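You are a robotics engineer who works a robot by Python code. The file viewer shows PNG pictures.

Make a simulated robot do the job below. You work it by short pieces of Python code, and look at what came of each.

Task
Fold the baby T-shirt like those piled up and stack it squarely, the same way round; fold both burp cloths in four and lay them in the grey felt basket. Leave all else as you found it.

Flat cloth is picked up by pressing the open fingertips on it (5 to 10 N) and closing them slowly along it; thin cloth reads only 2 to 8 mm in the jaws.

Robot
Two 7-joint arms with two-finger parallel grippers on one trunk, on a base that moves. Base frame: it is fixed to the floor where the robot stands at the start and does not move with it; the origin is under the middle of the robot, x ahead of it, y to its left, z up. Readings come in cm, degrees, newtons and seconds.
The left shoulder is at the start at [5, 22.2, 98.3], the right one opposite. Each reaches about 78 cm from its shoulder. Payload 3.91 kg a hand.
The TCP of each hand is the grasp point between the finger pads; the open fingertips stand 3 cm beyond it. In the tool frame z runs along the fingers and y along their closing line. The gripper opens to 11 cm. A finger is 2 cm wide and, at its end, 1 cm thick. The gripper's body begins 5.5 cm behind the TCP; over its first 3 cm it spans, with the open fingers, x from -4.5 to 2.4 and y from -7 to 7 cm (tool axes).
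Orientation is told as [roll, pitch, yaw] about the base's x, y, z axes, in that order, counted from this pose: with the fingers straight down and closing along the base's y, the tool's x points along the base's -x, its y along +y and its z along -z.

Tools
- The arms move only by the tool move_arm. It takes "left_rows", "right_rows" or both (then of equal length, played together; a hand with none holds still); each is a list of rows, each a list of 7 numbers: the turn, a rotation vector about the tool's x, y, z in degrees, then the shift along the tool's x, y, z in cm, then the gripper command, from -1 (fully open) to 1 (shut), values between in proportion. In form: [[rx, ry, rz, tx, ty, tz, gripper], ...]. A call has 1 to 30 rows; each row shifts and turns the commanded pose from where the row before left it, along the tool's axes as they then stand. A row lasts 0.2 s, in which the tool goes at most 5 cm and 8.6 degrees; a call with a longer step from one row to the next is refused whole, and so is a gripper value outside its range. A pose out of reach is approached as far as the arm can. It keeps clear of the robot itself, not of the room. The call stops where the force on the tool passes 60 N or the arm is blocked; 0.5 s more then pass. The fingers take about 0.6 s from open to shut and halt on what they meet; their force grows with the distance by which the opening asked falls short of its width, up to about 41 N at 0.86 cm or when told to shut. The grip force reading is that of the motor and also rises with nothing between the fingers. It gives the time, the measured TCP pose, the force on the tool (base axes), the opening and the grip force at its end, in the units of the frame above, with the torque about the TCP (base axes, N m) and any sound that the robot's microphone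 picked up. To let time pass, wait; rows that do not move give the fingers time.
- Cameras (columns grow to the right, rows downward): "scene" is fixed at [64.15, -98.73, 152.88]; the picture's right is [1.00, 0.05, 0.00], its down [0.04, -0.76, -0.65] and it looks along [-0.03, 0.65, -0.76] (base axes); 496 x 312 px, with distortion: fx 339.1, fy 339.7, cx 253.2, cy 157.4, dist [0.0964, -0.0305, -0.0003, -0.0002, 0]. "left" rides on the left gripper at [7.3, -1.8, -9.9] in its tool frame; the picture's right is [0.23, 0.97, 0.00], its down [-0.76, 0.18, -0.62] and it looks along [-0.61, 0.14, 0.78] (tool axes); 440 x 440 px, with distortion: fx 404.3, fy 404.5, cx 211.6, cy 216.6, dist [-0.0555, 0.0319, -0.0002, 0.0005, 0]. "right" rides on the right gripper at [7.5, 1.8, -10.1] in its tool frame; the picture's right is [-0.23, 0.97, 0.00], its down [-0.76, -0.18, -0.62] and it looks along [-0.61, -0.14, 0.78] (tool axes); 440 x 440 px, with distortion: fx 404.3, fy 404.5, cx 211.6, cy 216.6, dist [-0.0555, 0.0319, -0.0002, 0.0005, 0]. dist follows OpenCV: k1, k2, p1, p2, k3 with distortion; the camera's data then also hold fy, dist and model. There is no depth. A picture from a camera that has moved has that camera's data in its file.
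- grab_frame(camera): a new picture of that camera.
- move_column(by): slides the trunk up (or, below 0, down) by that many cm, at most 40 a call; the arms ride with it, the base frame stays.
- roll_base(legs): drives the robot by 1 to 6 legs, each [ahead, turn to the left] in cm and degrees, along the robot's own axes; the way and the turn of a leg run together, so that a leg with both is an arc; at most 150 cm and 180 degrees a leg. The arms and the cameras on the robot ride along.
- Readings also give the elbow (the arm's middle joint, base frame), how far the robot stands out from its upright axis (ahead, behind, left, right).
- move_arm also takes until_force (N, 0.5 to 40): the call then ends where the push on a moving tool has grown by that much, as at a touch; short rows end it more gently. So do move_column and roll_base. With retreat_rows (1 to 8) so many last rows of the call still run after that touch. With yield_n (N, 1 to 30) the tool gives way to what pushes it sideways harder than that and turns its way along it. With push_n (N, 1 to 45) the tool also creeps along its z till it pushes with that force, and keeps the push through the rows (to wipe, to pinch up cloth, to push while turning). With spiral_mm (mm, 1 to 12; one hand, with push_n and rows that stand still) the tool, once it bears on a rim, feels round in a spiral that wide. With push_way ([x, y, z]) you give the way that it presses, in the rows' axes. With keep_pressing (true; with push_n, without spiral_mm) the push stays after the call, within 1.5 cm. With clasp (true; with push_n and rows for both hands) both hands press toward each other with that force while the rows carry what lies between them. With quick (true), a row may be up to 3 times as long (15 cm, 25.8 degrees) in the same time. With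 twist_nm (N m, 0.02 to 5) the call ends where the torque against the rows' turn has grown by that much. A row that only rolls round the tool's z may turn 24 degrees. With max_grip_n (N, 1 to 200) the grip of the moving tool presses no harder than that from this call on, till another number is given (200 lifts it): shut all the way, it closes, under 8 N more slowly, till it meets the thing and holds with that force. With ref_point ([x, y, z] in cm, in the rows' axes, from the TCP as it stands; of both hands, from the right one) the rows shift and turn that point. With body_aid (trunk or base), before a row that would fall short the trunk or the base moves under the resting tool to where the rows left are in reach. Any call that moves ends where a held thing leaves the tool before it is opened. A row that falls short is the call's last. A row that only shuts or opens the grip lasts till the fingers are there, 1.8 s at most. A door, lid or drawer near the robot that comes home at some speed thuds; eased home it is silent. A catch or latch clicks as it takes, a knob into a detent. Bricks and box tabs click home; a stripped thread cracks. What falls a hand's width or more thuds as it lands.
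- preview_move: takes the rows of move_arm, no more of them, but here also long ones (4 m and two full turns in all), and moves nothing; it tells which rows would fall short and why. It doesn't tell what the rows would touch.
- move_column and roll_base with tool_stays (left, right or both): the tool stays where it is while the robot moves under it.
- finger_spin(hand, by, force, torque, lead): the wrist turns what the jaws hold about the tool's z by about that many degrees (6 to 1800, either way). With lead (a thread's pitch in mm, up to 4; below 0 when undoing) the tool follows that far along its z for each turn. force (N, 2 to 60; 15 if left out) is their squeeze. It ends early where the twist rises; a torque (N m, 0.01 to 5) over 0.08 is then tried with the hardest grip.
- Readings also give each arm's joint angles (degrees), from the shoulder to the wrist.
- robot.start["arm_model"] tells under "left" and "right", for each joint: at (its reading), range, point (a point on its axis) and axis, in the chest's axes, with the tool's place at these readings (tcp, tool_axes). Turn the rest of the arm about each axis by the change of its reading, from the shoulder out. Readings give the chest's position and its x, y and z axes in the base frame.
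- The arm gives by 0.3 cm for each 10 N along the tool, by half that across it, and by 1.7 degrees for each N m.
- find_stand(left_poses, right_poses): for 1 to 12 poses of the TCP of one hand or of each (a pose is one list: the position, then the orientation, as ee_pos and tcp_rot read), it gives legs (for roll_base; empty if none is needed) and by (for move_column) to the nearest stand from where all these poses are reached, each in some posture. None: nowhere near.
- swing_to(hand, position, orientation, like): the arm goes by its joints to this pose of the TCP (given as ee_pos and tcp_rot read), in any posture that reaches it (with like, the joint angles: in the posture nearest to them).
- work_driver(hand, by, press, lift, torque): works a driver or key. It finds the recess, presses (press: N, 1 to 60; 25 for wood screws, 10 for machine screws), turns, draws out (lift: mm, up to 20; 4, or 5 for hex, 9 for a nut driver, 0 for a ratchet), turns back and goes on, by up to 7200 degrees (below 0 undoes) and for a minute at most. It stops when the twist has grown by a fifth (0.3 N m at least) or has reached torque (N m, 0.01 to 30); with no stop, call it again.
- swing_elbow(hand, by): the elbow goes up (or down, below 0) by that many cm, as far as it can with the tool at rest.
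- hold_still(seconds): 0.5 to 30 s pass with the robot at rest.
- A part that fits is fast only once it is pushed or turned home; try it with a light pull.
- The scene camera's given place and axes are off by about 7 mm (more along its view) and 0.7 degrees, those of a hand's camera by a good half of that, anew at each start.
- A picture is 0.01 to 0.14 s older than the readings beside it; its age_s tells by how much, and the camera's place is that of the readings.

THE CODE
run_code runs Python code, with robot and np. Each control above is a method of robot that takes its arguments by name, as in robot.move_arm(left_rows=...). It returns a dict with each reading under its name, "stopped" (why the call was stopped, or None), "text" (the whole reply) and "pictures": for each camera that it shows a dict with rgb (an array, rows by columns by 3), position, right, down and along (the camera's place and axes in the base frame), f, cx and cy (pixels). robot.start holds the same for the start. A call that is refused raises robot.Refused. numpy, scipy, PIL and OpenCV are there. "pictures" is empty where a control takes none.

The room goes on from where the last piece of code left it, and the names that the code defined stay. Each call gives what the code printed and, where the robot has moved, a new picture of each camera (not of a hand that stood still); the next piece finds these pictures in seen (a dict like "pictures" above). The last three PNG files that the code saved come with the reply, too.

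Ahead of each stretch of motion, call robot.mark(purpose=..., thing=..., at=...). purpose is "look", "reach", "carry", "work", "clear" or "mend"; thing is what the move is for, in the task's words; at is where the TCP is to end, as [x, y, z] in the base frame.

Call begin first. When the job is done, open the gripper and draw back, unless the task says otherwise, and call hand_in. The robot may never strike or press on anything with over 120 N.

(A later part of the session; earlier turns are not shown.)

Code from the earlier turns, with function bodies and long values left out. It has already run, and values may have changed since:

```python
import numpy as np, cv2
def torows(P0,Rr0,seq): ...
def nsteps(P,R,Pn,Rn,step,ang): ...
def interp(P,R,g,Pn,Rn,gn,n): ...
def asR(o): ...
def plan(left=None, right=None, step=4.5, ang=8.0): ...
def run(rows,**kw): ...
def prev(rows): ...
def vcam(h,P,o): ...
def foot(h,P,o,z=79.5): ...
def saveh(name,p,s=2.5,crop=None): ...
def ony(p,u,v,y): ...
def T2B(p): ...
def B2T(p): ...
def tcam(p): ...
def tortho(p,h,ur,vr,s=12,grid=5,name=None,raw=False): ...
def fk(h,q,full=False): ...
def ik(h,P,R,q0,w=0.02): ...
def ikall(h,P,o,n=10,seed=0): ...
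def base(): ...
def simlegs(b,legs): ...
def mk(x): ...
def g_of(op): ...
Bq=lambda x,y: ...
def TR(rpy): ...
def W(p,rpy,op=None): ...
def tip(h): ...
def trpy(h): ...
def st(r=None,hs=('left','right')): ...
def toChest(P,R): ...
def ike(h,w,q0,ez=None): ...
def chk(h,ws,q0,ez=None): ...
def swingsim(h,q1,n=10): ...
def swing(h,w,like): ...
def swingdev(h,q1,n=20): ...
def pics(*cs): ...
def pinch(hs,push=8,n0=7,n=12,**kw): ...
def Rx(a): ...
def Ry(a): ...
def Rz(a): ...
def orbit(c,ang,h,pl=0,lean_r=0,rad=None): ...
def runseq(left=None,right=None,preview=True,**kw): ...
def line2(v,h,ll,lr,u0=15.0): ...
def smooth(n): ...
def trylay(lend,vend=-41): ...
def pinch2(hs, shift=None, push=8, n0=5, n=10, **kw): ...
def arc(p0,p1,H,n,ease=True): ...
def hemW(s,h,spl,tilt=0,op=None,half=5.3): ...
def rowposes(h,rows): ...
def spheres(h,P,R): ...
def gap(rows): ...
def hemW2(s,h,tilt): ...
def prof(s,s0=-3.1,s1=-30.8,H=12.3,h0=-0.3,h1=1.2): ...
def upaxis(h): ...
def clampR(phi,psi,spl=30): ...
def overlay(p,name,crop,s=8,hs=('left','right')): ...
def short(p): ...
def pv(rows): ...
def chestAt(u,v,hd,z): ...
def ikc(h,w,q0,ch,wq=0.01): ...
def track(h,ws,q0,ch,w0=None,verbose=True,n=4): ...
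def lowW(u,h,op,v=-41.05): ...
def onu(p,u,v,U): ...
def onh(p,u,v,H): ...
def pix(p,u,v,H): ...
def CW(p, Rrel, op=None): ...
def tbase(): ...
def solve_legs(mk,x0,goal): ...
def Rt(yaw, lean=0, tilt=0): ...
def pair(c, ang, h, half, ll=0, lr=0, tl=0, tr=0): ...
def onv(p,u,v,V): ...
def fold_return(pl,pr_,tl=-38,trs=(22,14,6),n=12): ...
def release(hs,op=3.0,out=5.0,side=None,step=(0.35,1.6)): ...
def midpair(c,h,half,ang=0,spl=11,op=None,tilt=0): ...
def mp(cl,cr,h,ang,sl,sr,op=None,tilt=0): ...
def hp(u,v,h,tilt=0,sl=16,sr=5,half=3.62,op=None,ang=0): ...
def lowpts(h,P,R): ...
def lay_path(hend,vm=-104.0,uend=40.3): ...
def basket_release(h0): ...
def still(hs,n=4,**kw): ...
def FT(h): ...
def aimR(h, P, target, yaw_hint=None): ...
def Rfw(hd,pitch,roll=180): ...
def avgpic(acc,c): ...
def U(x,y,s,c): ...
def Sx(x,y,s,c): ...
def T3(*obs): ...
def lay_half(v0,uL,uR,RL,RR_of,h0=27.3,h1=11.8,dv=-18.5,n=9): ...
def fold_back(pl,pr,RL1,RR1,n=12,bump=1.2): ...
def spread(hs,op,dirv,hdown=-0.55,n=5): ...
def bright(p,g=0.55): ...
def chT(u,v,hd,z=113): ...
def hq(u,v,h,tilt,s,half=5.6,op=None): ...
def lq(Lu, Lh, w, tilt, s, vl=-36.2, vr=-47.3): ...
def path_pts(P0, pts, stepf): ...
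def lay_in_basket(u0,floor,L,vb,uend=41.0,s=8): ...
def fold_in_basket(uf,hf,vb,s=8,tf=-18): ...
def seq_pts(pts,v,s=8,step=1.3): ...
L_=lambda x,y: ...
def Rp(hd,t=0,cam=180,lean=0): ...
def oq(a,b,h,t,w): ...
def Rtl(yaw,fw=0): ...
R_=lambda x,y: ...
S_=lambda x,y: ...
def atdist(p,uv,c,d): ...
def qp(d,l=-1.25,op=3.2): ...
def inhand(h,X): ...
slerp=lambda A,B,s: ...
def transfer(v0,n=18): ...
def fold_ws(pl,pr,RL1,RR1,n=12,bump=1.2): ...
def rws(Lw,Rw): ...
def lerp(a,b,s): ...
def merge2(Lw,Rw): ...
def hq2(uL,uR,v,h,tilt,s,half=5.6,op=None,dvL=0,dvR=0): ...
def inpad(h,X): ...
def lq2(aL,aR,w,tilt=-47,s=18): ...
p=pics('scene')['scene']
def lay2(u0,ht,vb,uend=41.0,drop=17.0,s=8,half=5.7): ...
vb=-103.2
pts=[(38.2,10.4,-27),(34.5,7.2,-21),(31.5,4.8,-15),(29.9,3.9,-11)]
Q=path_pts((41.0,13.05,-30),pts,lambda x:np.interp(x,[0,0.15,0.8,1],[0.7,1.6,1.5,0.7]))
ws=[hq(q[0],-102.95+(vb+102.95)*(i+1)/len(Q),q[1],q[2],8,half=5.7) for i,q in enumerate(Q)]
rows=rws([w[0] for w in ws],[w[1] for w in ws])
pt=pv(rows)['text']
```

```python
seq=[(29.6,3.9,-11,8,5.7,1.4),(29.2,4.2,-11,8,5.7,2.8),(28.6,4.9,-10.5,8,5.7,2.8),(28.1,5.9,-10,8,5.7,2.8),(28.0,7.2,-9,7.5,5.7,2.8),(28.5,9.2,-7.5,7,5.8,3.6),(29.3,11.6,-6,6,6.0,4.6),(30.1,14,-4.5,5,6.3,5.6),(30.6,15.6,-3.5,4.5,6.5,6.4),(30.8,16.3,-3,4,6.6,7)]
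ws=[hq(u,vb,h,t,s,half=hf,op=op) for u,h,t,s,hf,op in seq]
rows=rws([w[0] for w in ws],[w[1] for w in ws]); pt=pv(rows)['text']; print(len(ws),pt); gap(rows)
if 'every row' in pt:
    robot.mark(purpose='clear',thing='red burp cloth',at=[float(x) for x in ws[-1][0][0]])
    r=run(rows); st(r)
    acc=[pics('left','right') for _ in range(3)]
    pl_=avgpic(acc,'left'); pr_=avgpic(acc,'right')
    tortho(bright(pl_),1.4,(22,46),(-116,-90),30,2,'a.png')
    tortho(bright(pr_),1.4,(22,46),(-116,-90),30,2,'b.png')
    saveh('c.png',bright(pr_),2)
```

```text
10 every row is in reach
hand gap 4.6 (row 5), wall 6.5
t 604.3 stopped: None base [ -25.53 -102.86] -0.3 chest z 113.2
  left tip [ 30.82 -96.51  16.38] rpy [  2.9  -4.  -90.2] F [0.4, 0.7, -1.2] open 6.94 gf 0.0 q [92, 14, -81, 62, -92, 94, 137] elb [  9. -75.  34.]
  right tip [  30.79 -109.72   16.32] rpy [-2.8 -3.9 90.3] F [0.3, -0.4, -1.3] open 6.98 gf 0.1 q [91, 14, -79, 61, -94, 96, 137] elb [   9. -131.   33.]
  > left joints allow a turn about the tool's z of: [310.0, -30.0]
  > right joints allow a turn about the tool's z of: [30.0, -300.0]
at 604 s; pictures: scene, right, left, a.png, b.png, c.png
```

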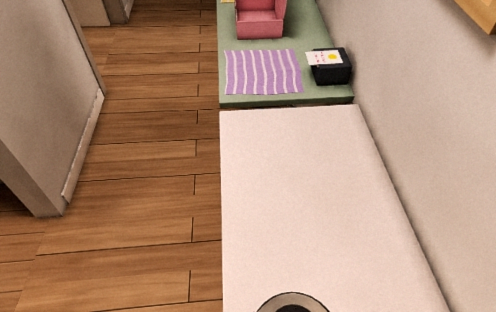

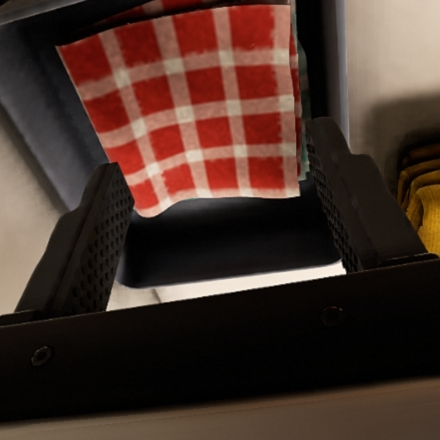

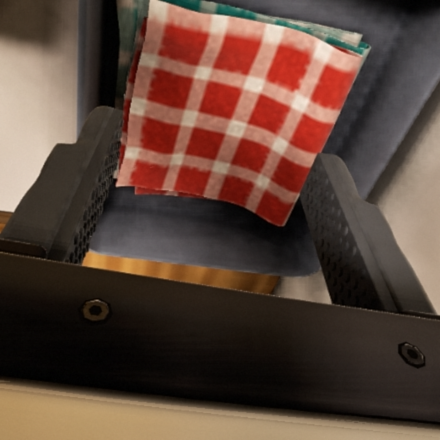

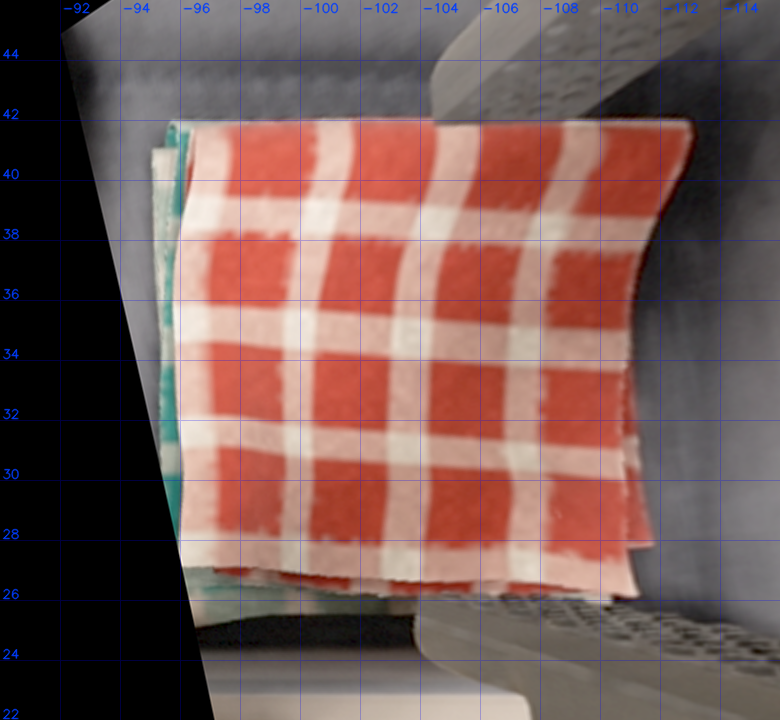

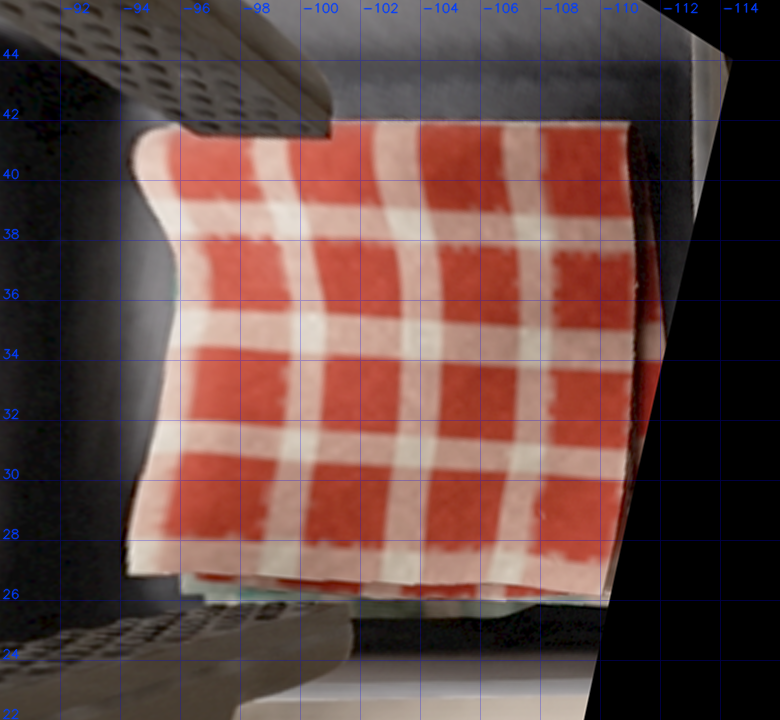

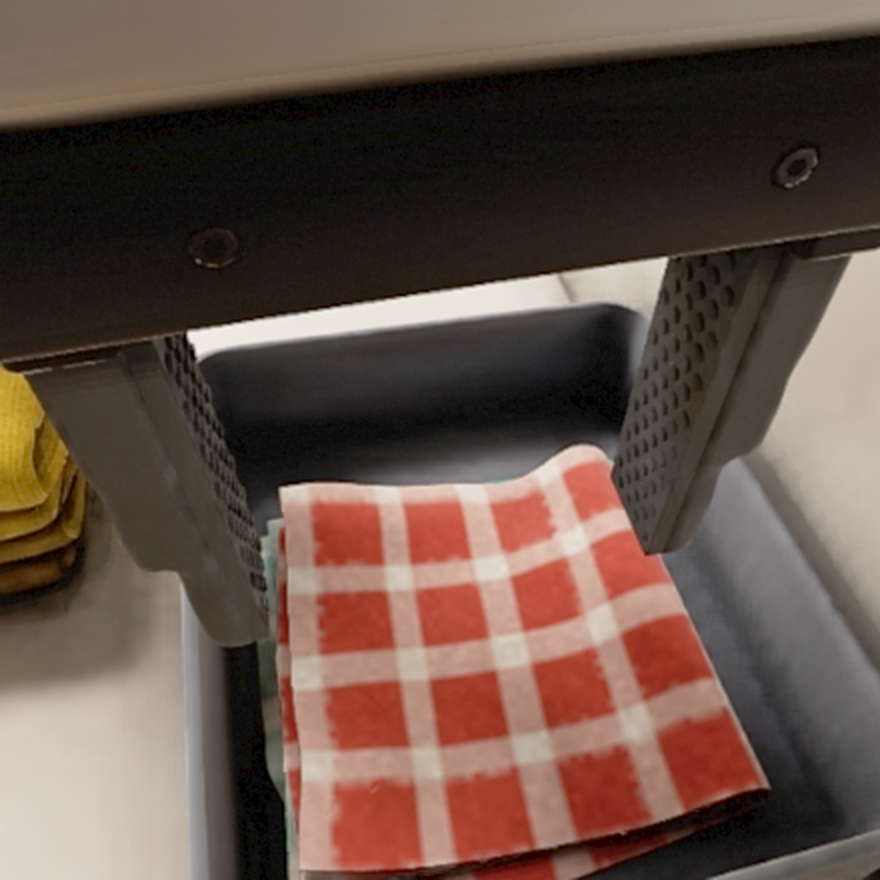

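```python
def px_of(p,u,v,h):
    c=tcam(p); X=np.array([u,v,h])-np.array(c['position']); 
    x=X@np.array(c['right'])/(X@np.array(c['along'])); y=X@np.array(c['down'])/(X@np.array(c['along']))
    r2=x*x+y*y; k=1-0.0555*r2+0.0319*r2*r2
    return c['cx']+c['f']*x*k, c['cy']+c['f']*y*k
def o2(x,y): return 46-y/30,-90-x/30
pairs={'near-left':((182,566),(127,574)),'near-right':((638,596),(608,596)),'far-right':((691,122),(628,123)),'x1':((332,212),(288,212)),'x2':((430,222),(405,222)),'x3':((412,335),(420,333)),'x4':((297,436),(300,436)),'x5':((528,462),(530,462)),'x6':((292,553),(277,556))}
for k,(a,b) in pairs.items():
    print(k,T3((pl_,*px_of(pl_,*o2(*a),1.4)),(pr_,*px_of(pr_,*o2(*b),1.4))))
saveh('a.png',bright(pl_),2.2)
```

```text
near-left (array([ 27.08, -95.63,   3.01]), [0.12, 0.12])
near-right (array([  26.21, -110.51,    2.3 ]), [0.0, 0.0])
far-right (array([  41.03, -111.4 ,    3.2 ]), [0.0, 0.0])
x1 (array([  38.43, -100.47,    2.7 ]), [0.01, 0.01])
x2 (array([  38.32, -103.9 ,    2.15]), [0.01, 0.01])
x3 (array([  34.93, -103.88,    1.16]), [0.03, 0.03])
x4 (array([ 31.48, -99.94,   1.32]), [0.0, 0.0])
x5 (array([  30.61, -107.64,    1.35]), [0.0, 0.0])
x6 (array([ 27.53, -99.55,   1.86]), [0.05, 0.05])
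at 604 s; pictures: a.png
```

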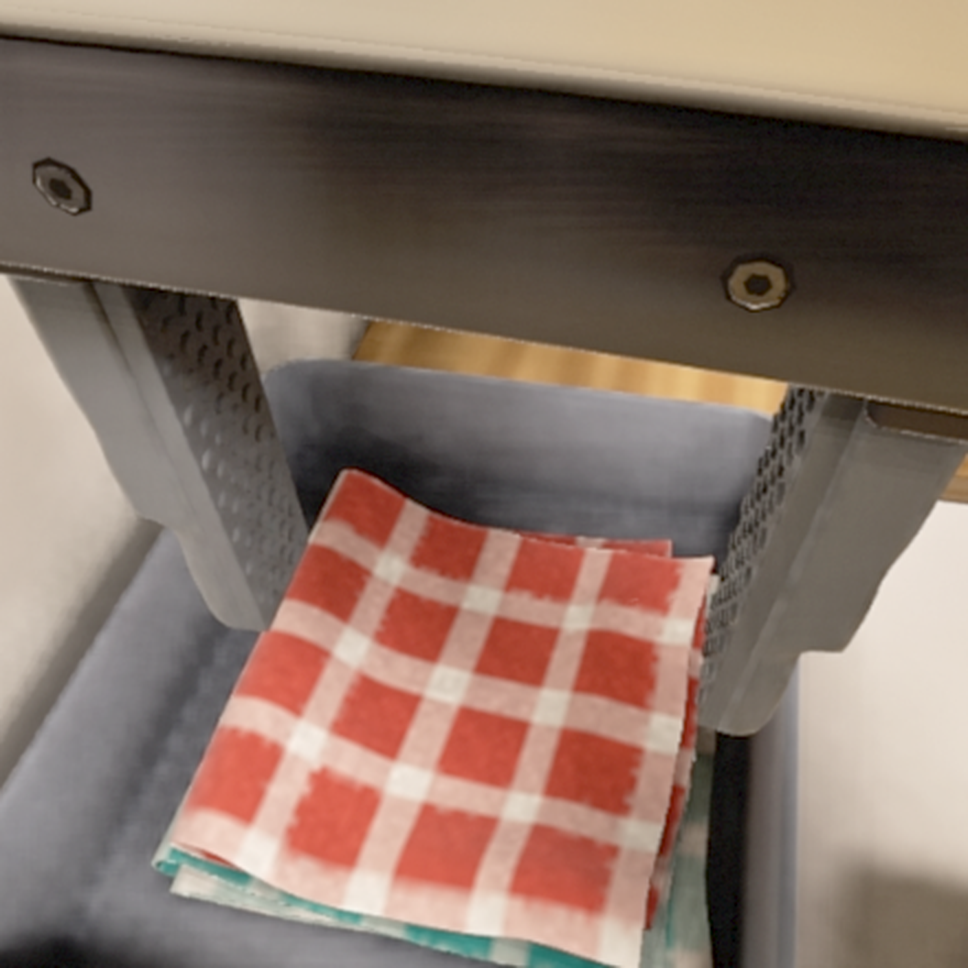

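```python
S=0.5*smooth(10)+0.5*np.arange(1,11)/10
ws=[hq(30.8+(15-30.8)*s**1.3,vb,16.3+(29-16.3)*s**0.85,-3,4-2*s,half=6.6+3*s,op=7+3.6*s) for s in S]
rows=rws([w[0] for w in ws],[w[1] for w in ws]); pt=pv(rows)['text']; print(len(ws),pt); gap(rows)
if 'every row' in pt:
    robot.mark(purpose='clear',thing='grey felt basket',at=[float(x) for x in ws[-1][0][0]])
    r=run(rows); st(r)
    acc=[pics() for _ in range(3)]
    pl_=avgpic(acc,'left'); pr_=avgpic(acc,'right')
    saveh('a.png',bright(pl_),2.2); saveh('b.png',bright(pr_),2.2)
    tortho(bright(pr_),8.3,(0,28),(-102,-72),28,2,'c.png')
```

```text
10 every row is in reach
hand gap 5.4 (row 1), wall 6.9
t 607.0 stopped: None base [ -25.53 -102.86] -0.3 chest z 113.37
  left tip [ 14.96 -93.68  28.97] rpy [  3.2  -2.  -89.9] F [2.8, 0.3, 0.2] open 10.84 gf 0.0 q [120, 32, -91, 100, -65, 96, 160] elb [  3. -67.  45.]
  right tip [  15.03 -112.9    29.05] rpy [-3.  -2.1 90.1] F [-0.4, 0.2, -3.0] open 10.57 gf 0.0 q [117, 32, -88, 100, -66, 98, 160] elb [   3. -140.   44.]
  > left joints allow a turn about the tool's z of: [330.0, -40.0]
  > right joints allow a turn about the tool's z of: [10.0, -330.0]
at 607 s; pictures: scene, right, left, a.png, b.png, c.png
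```

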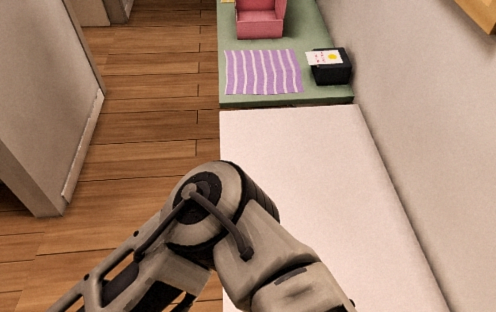

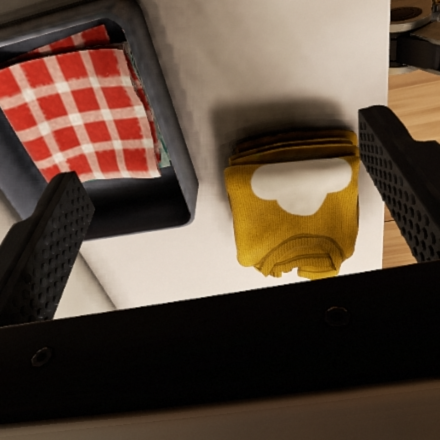

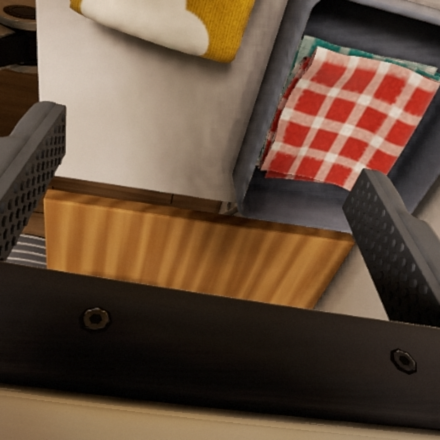

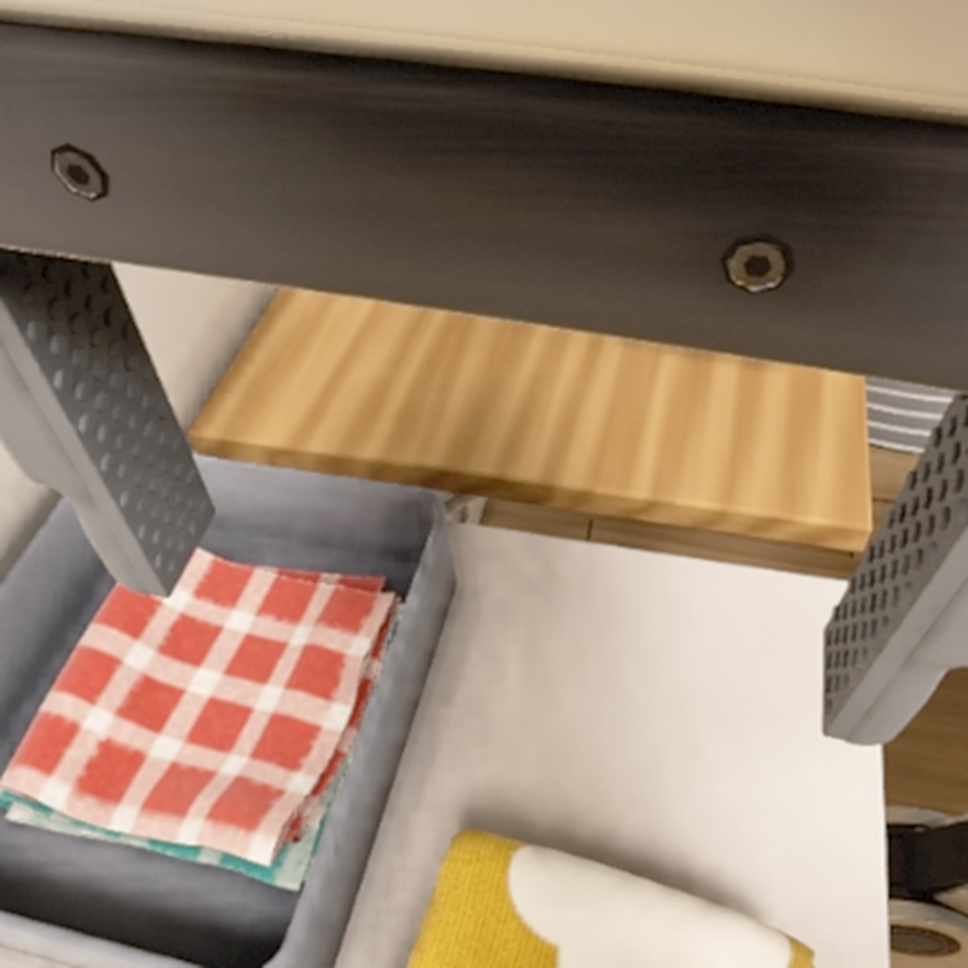

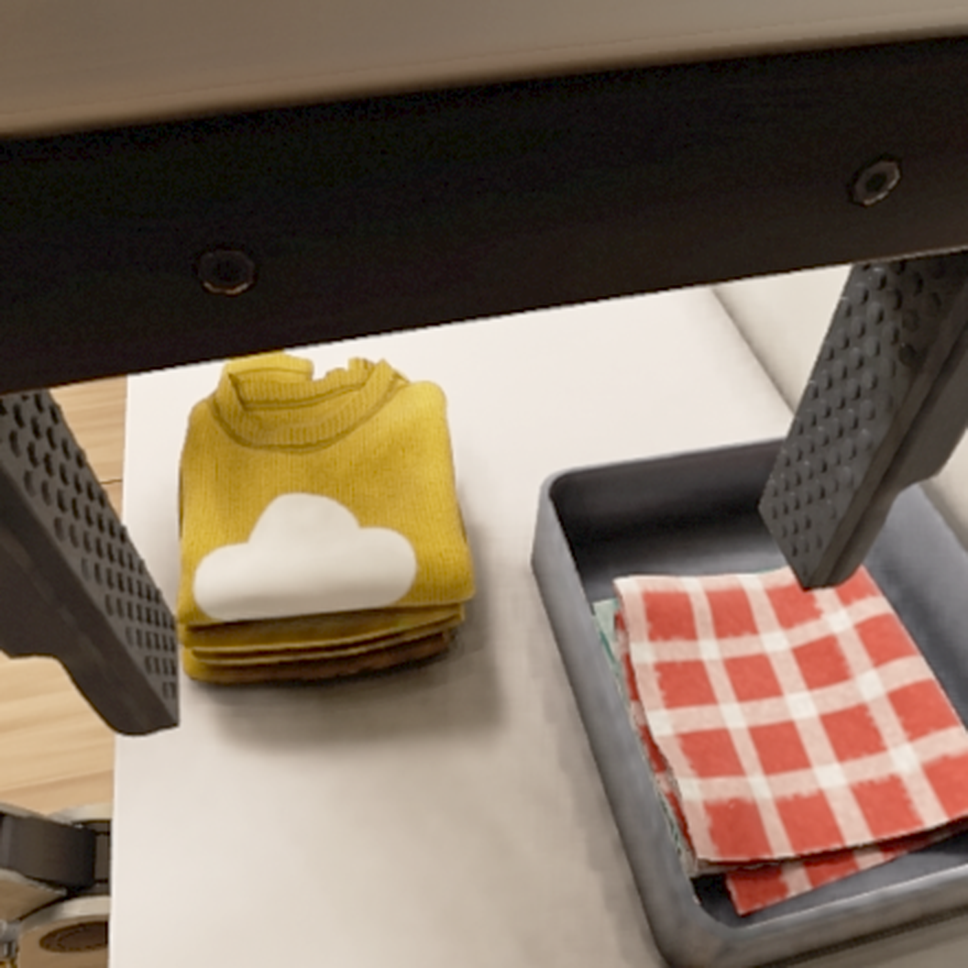

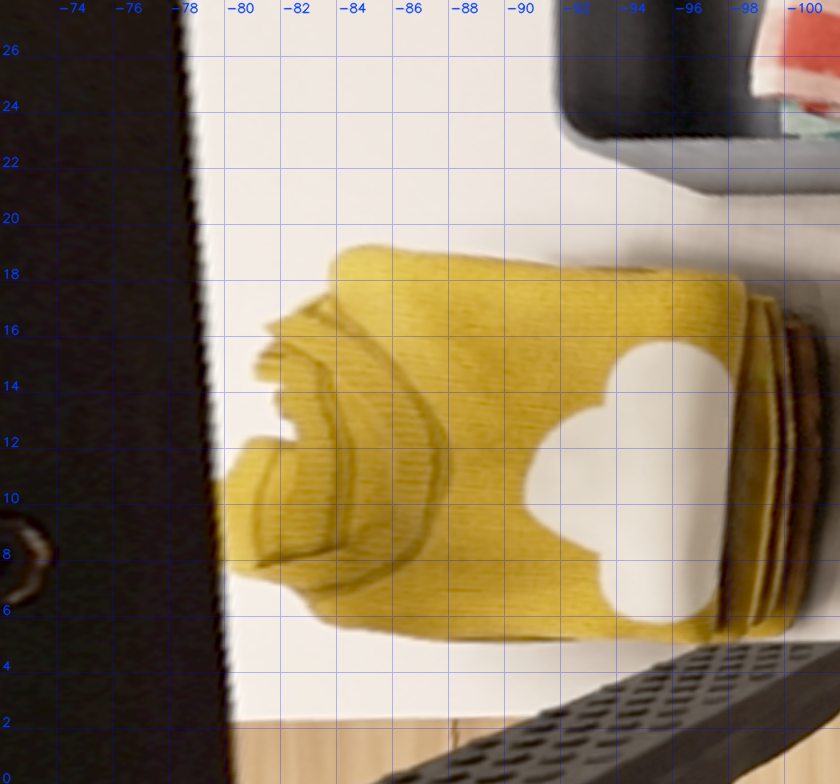

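Request:
hand_in()

```text
Handed in.
```

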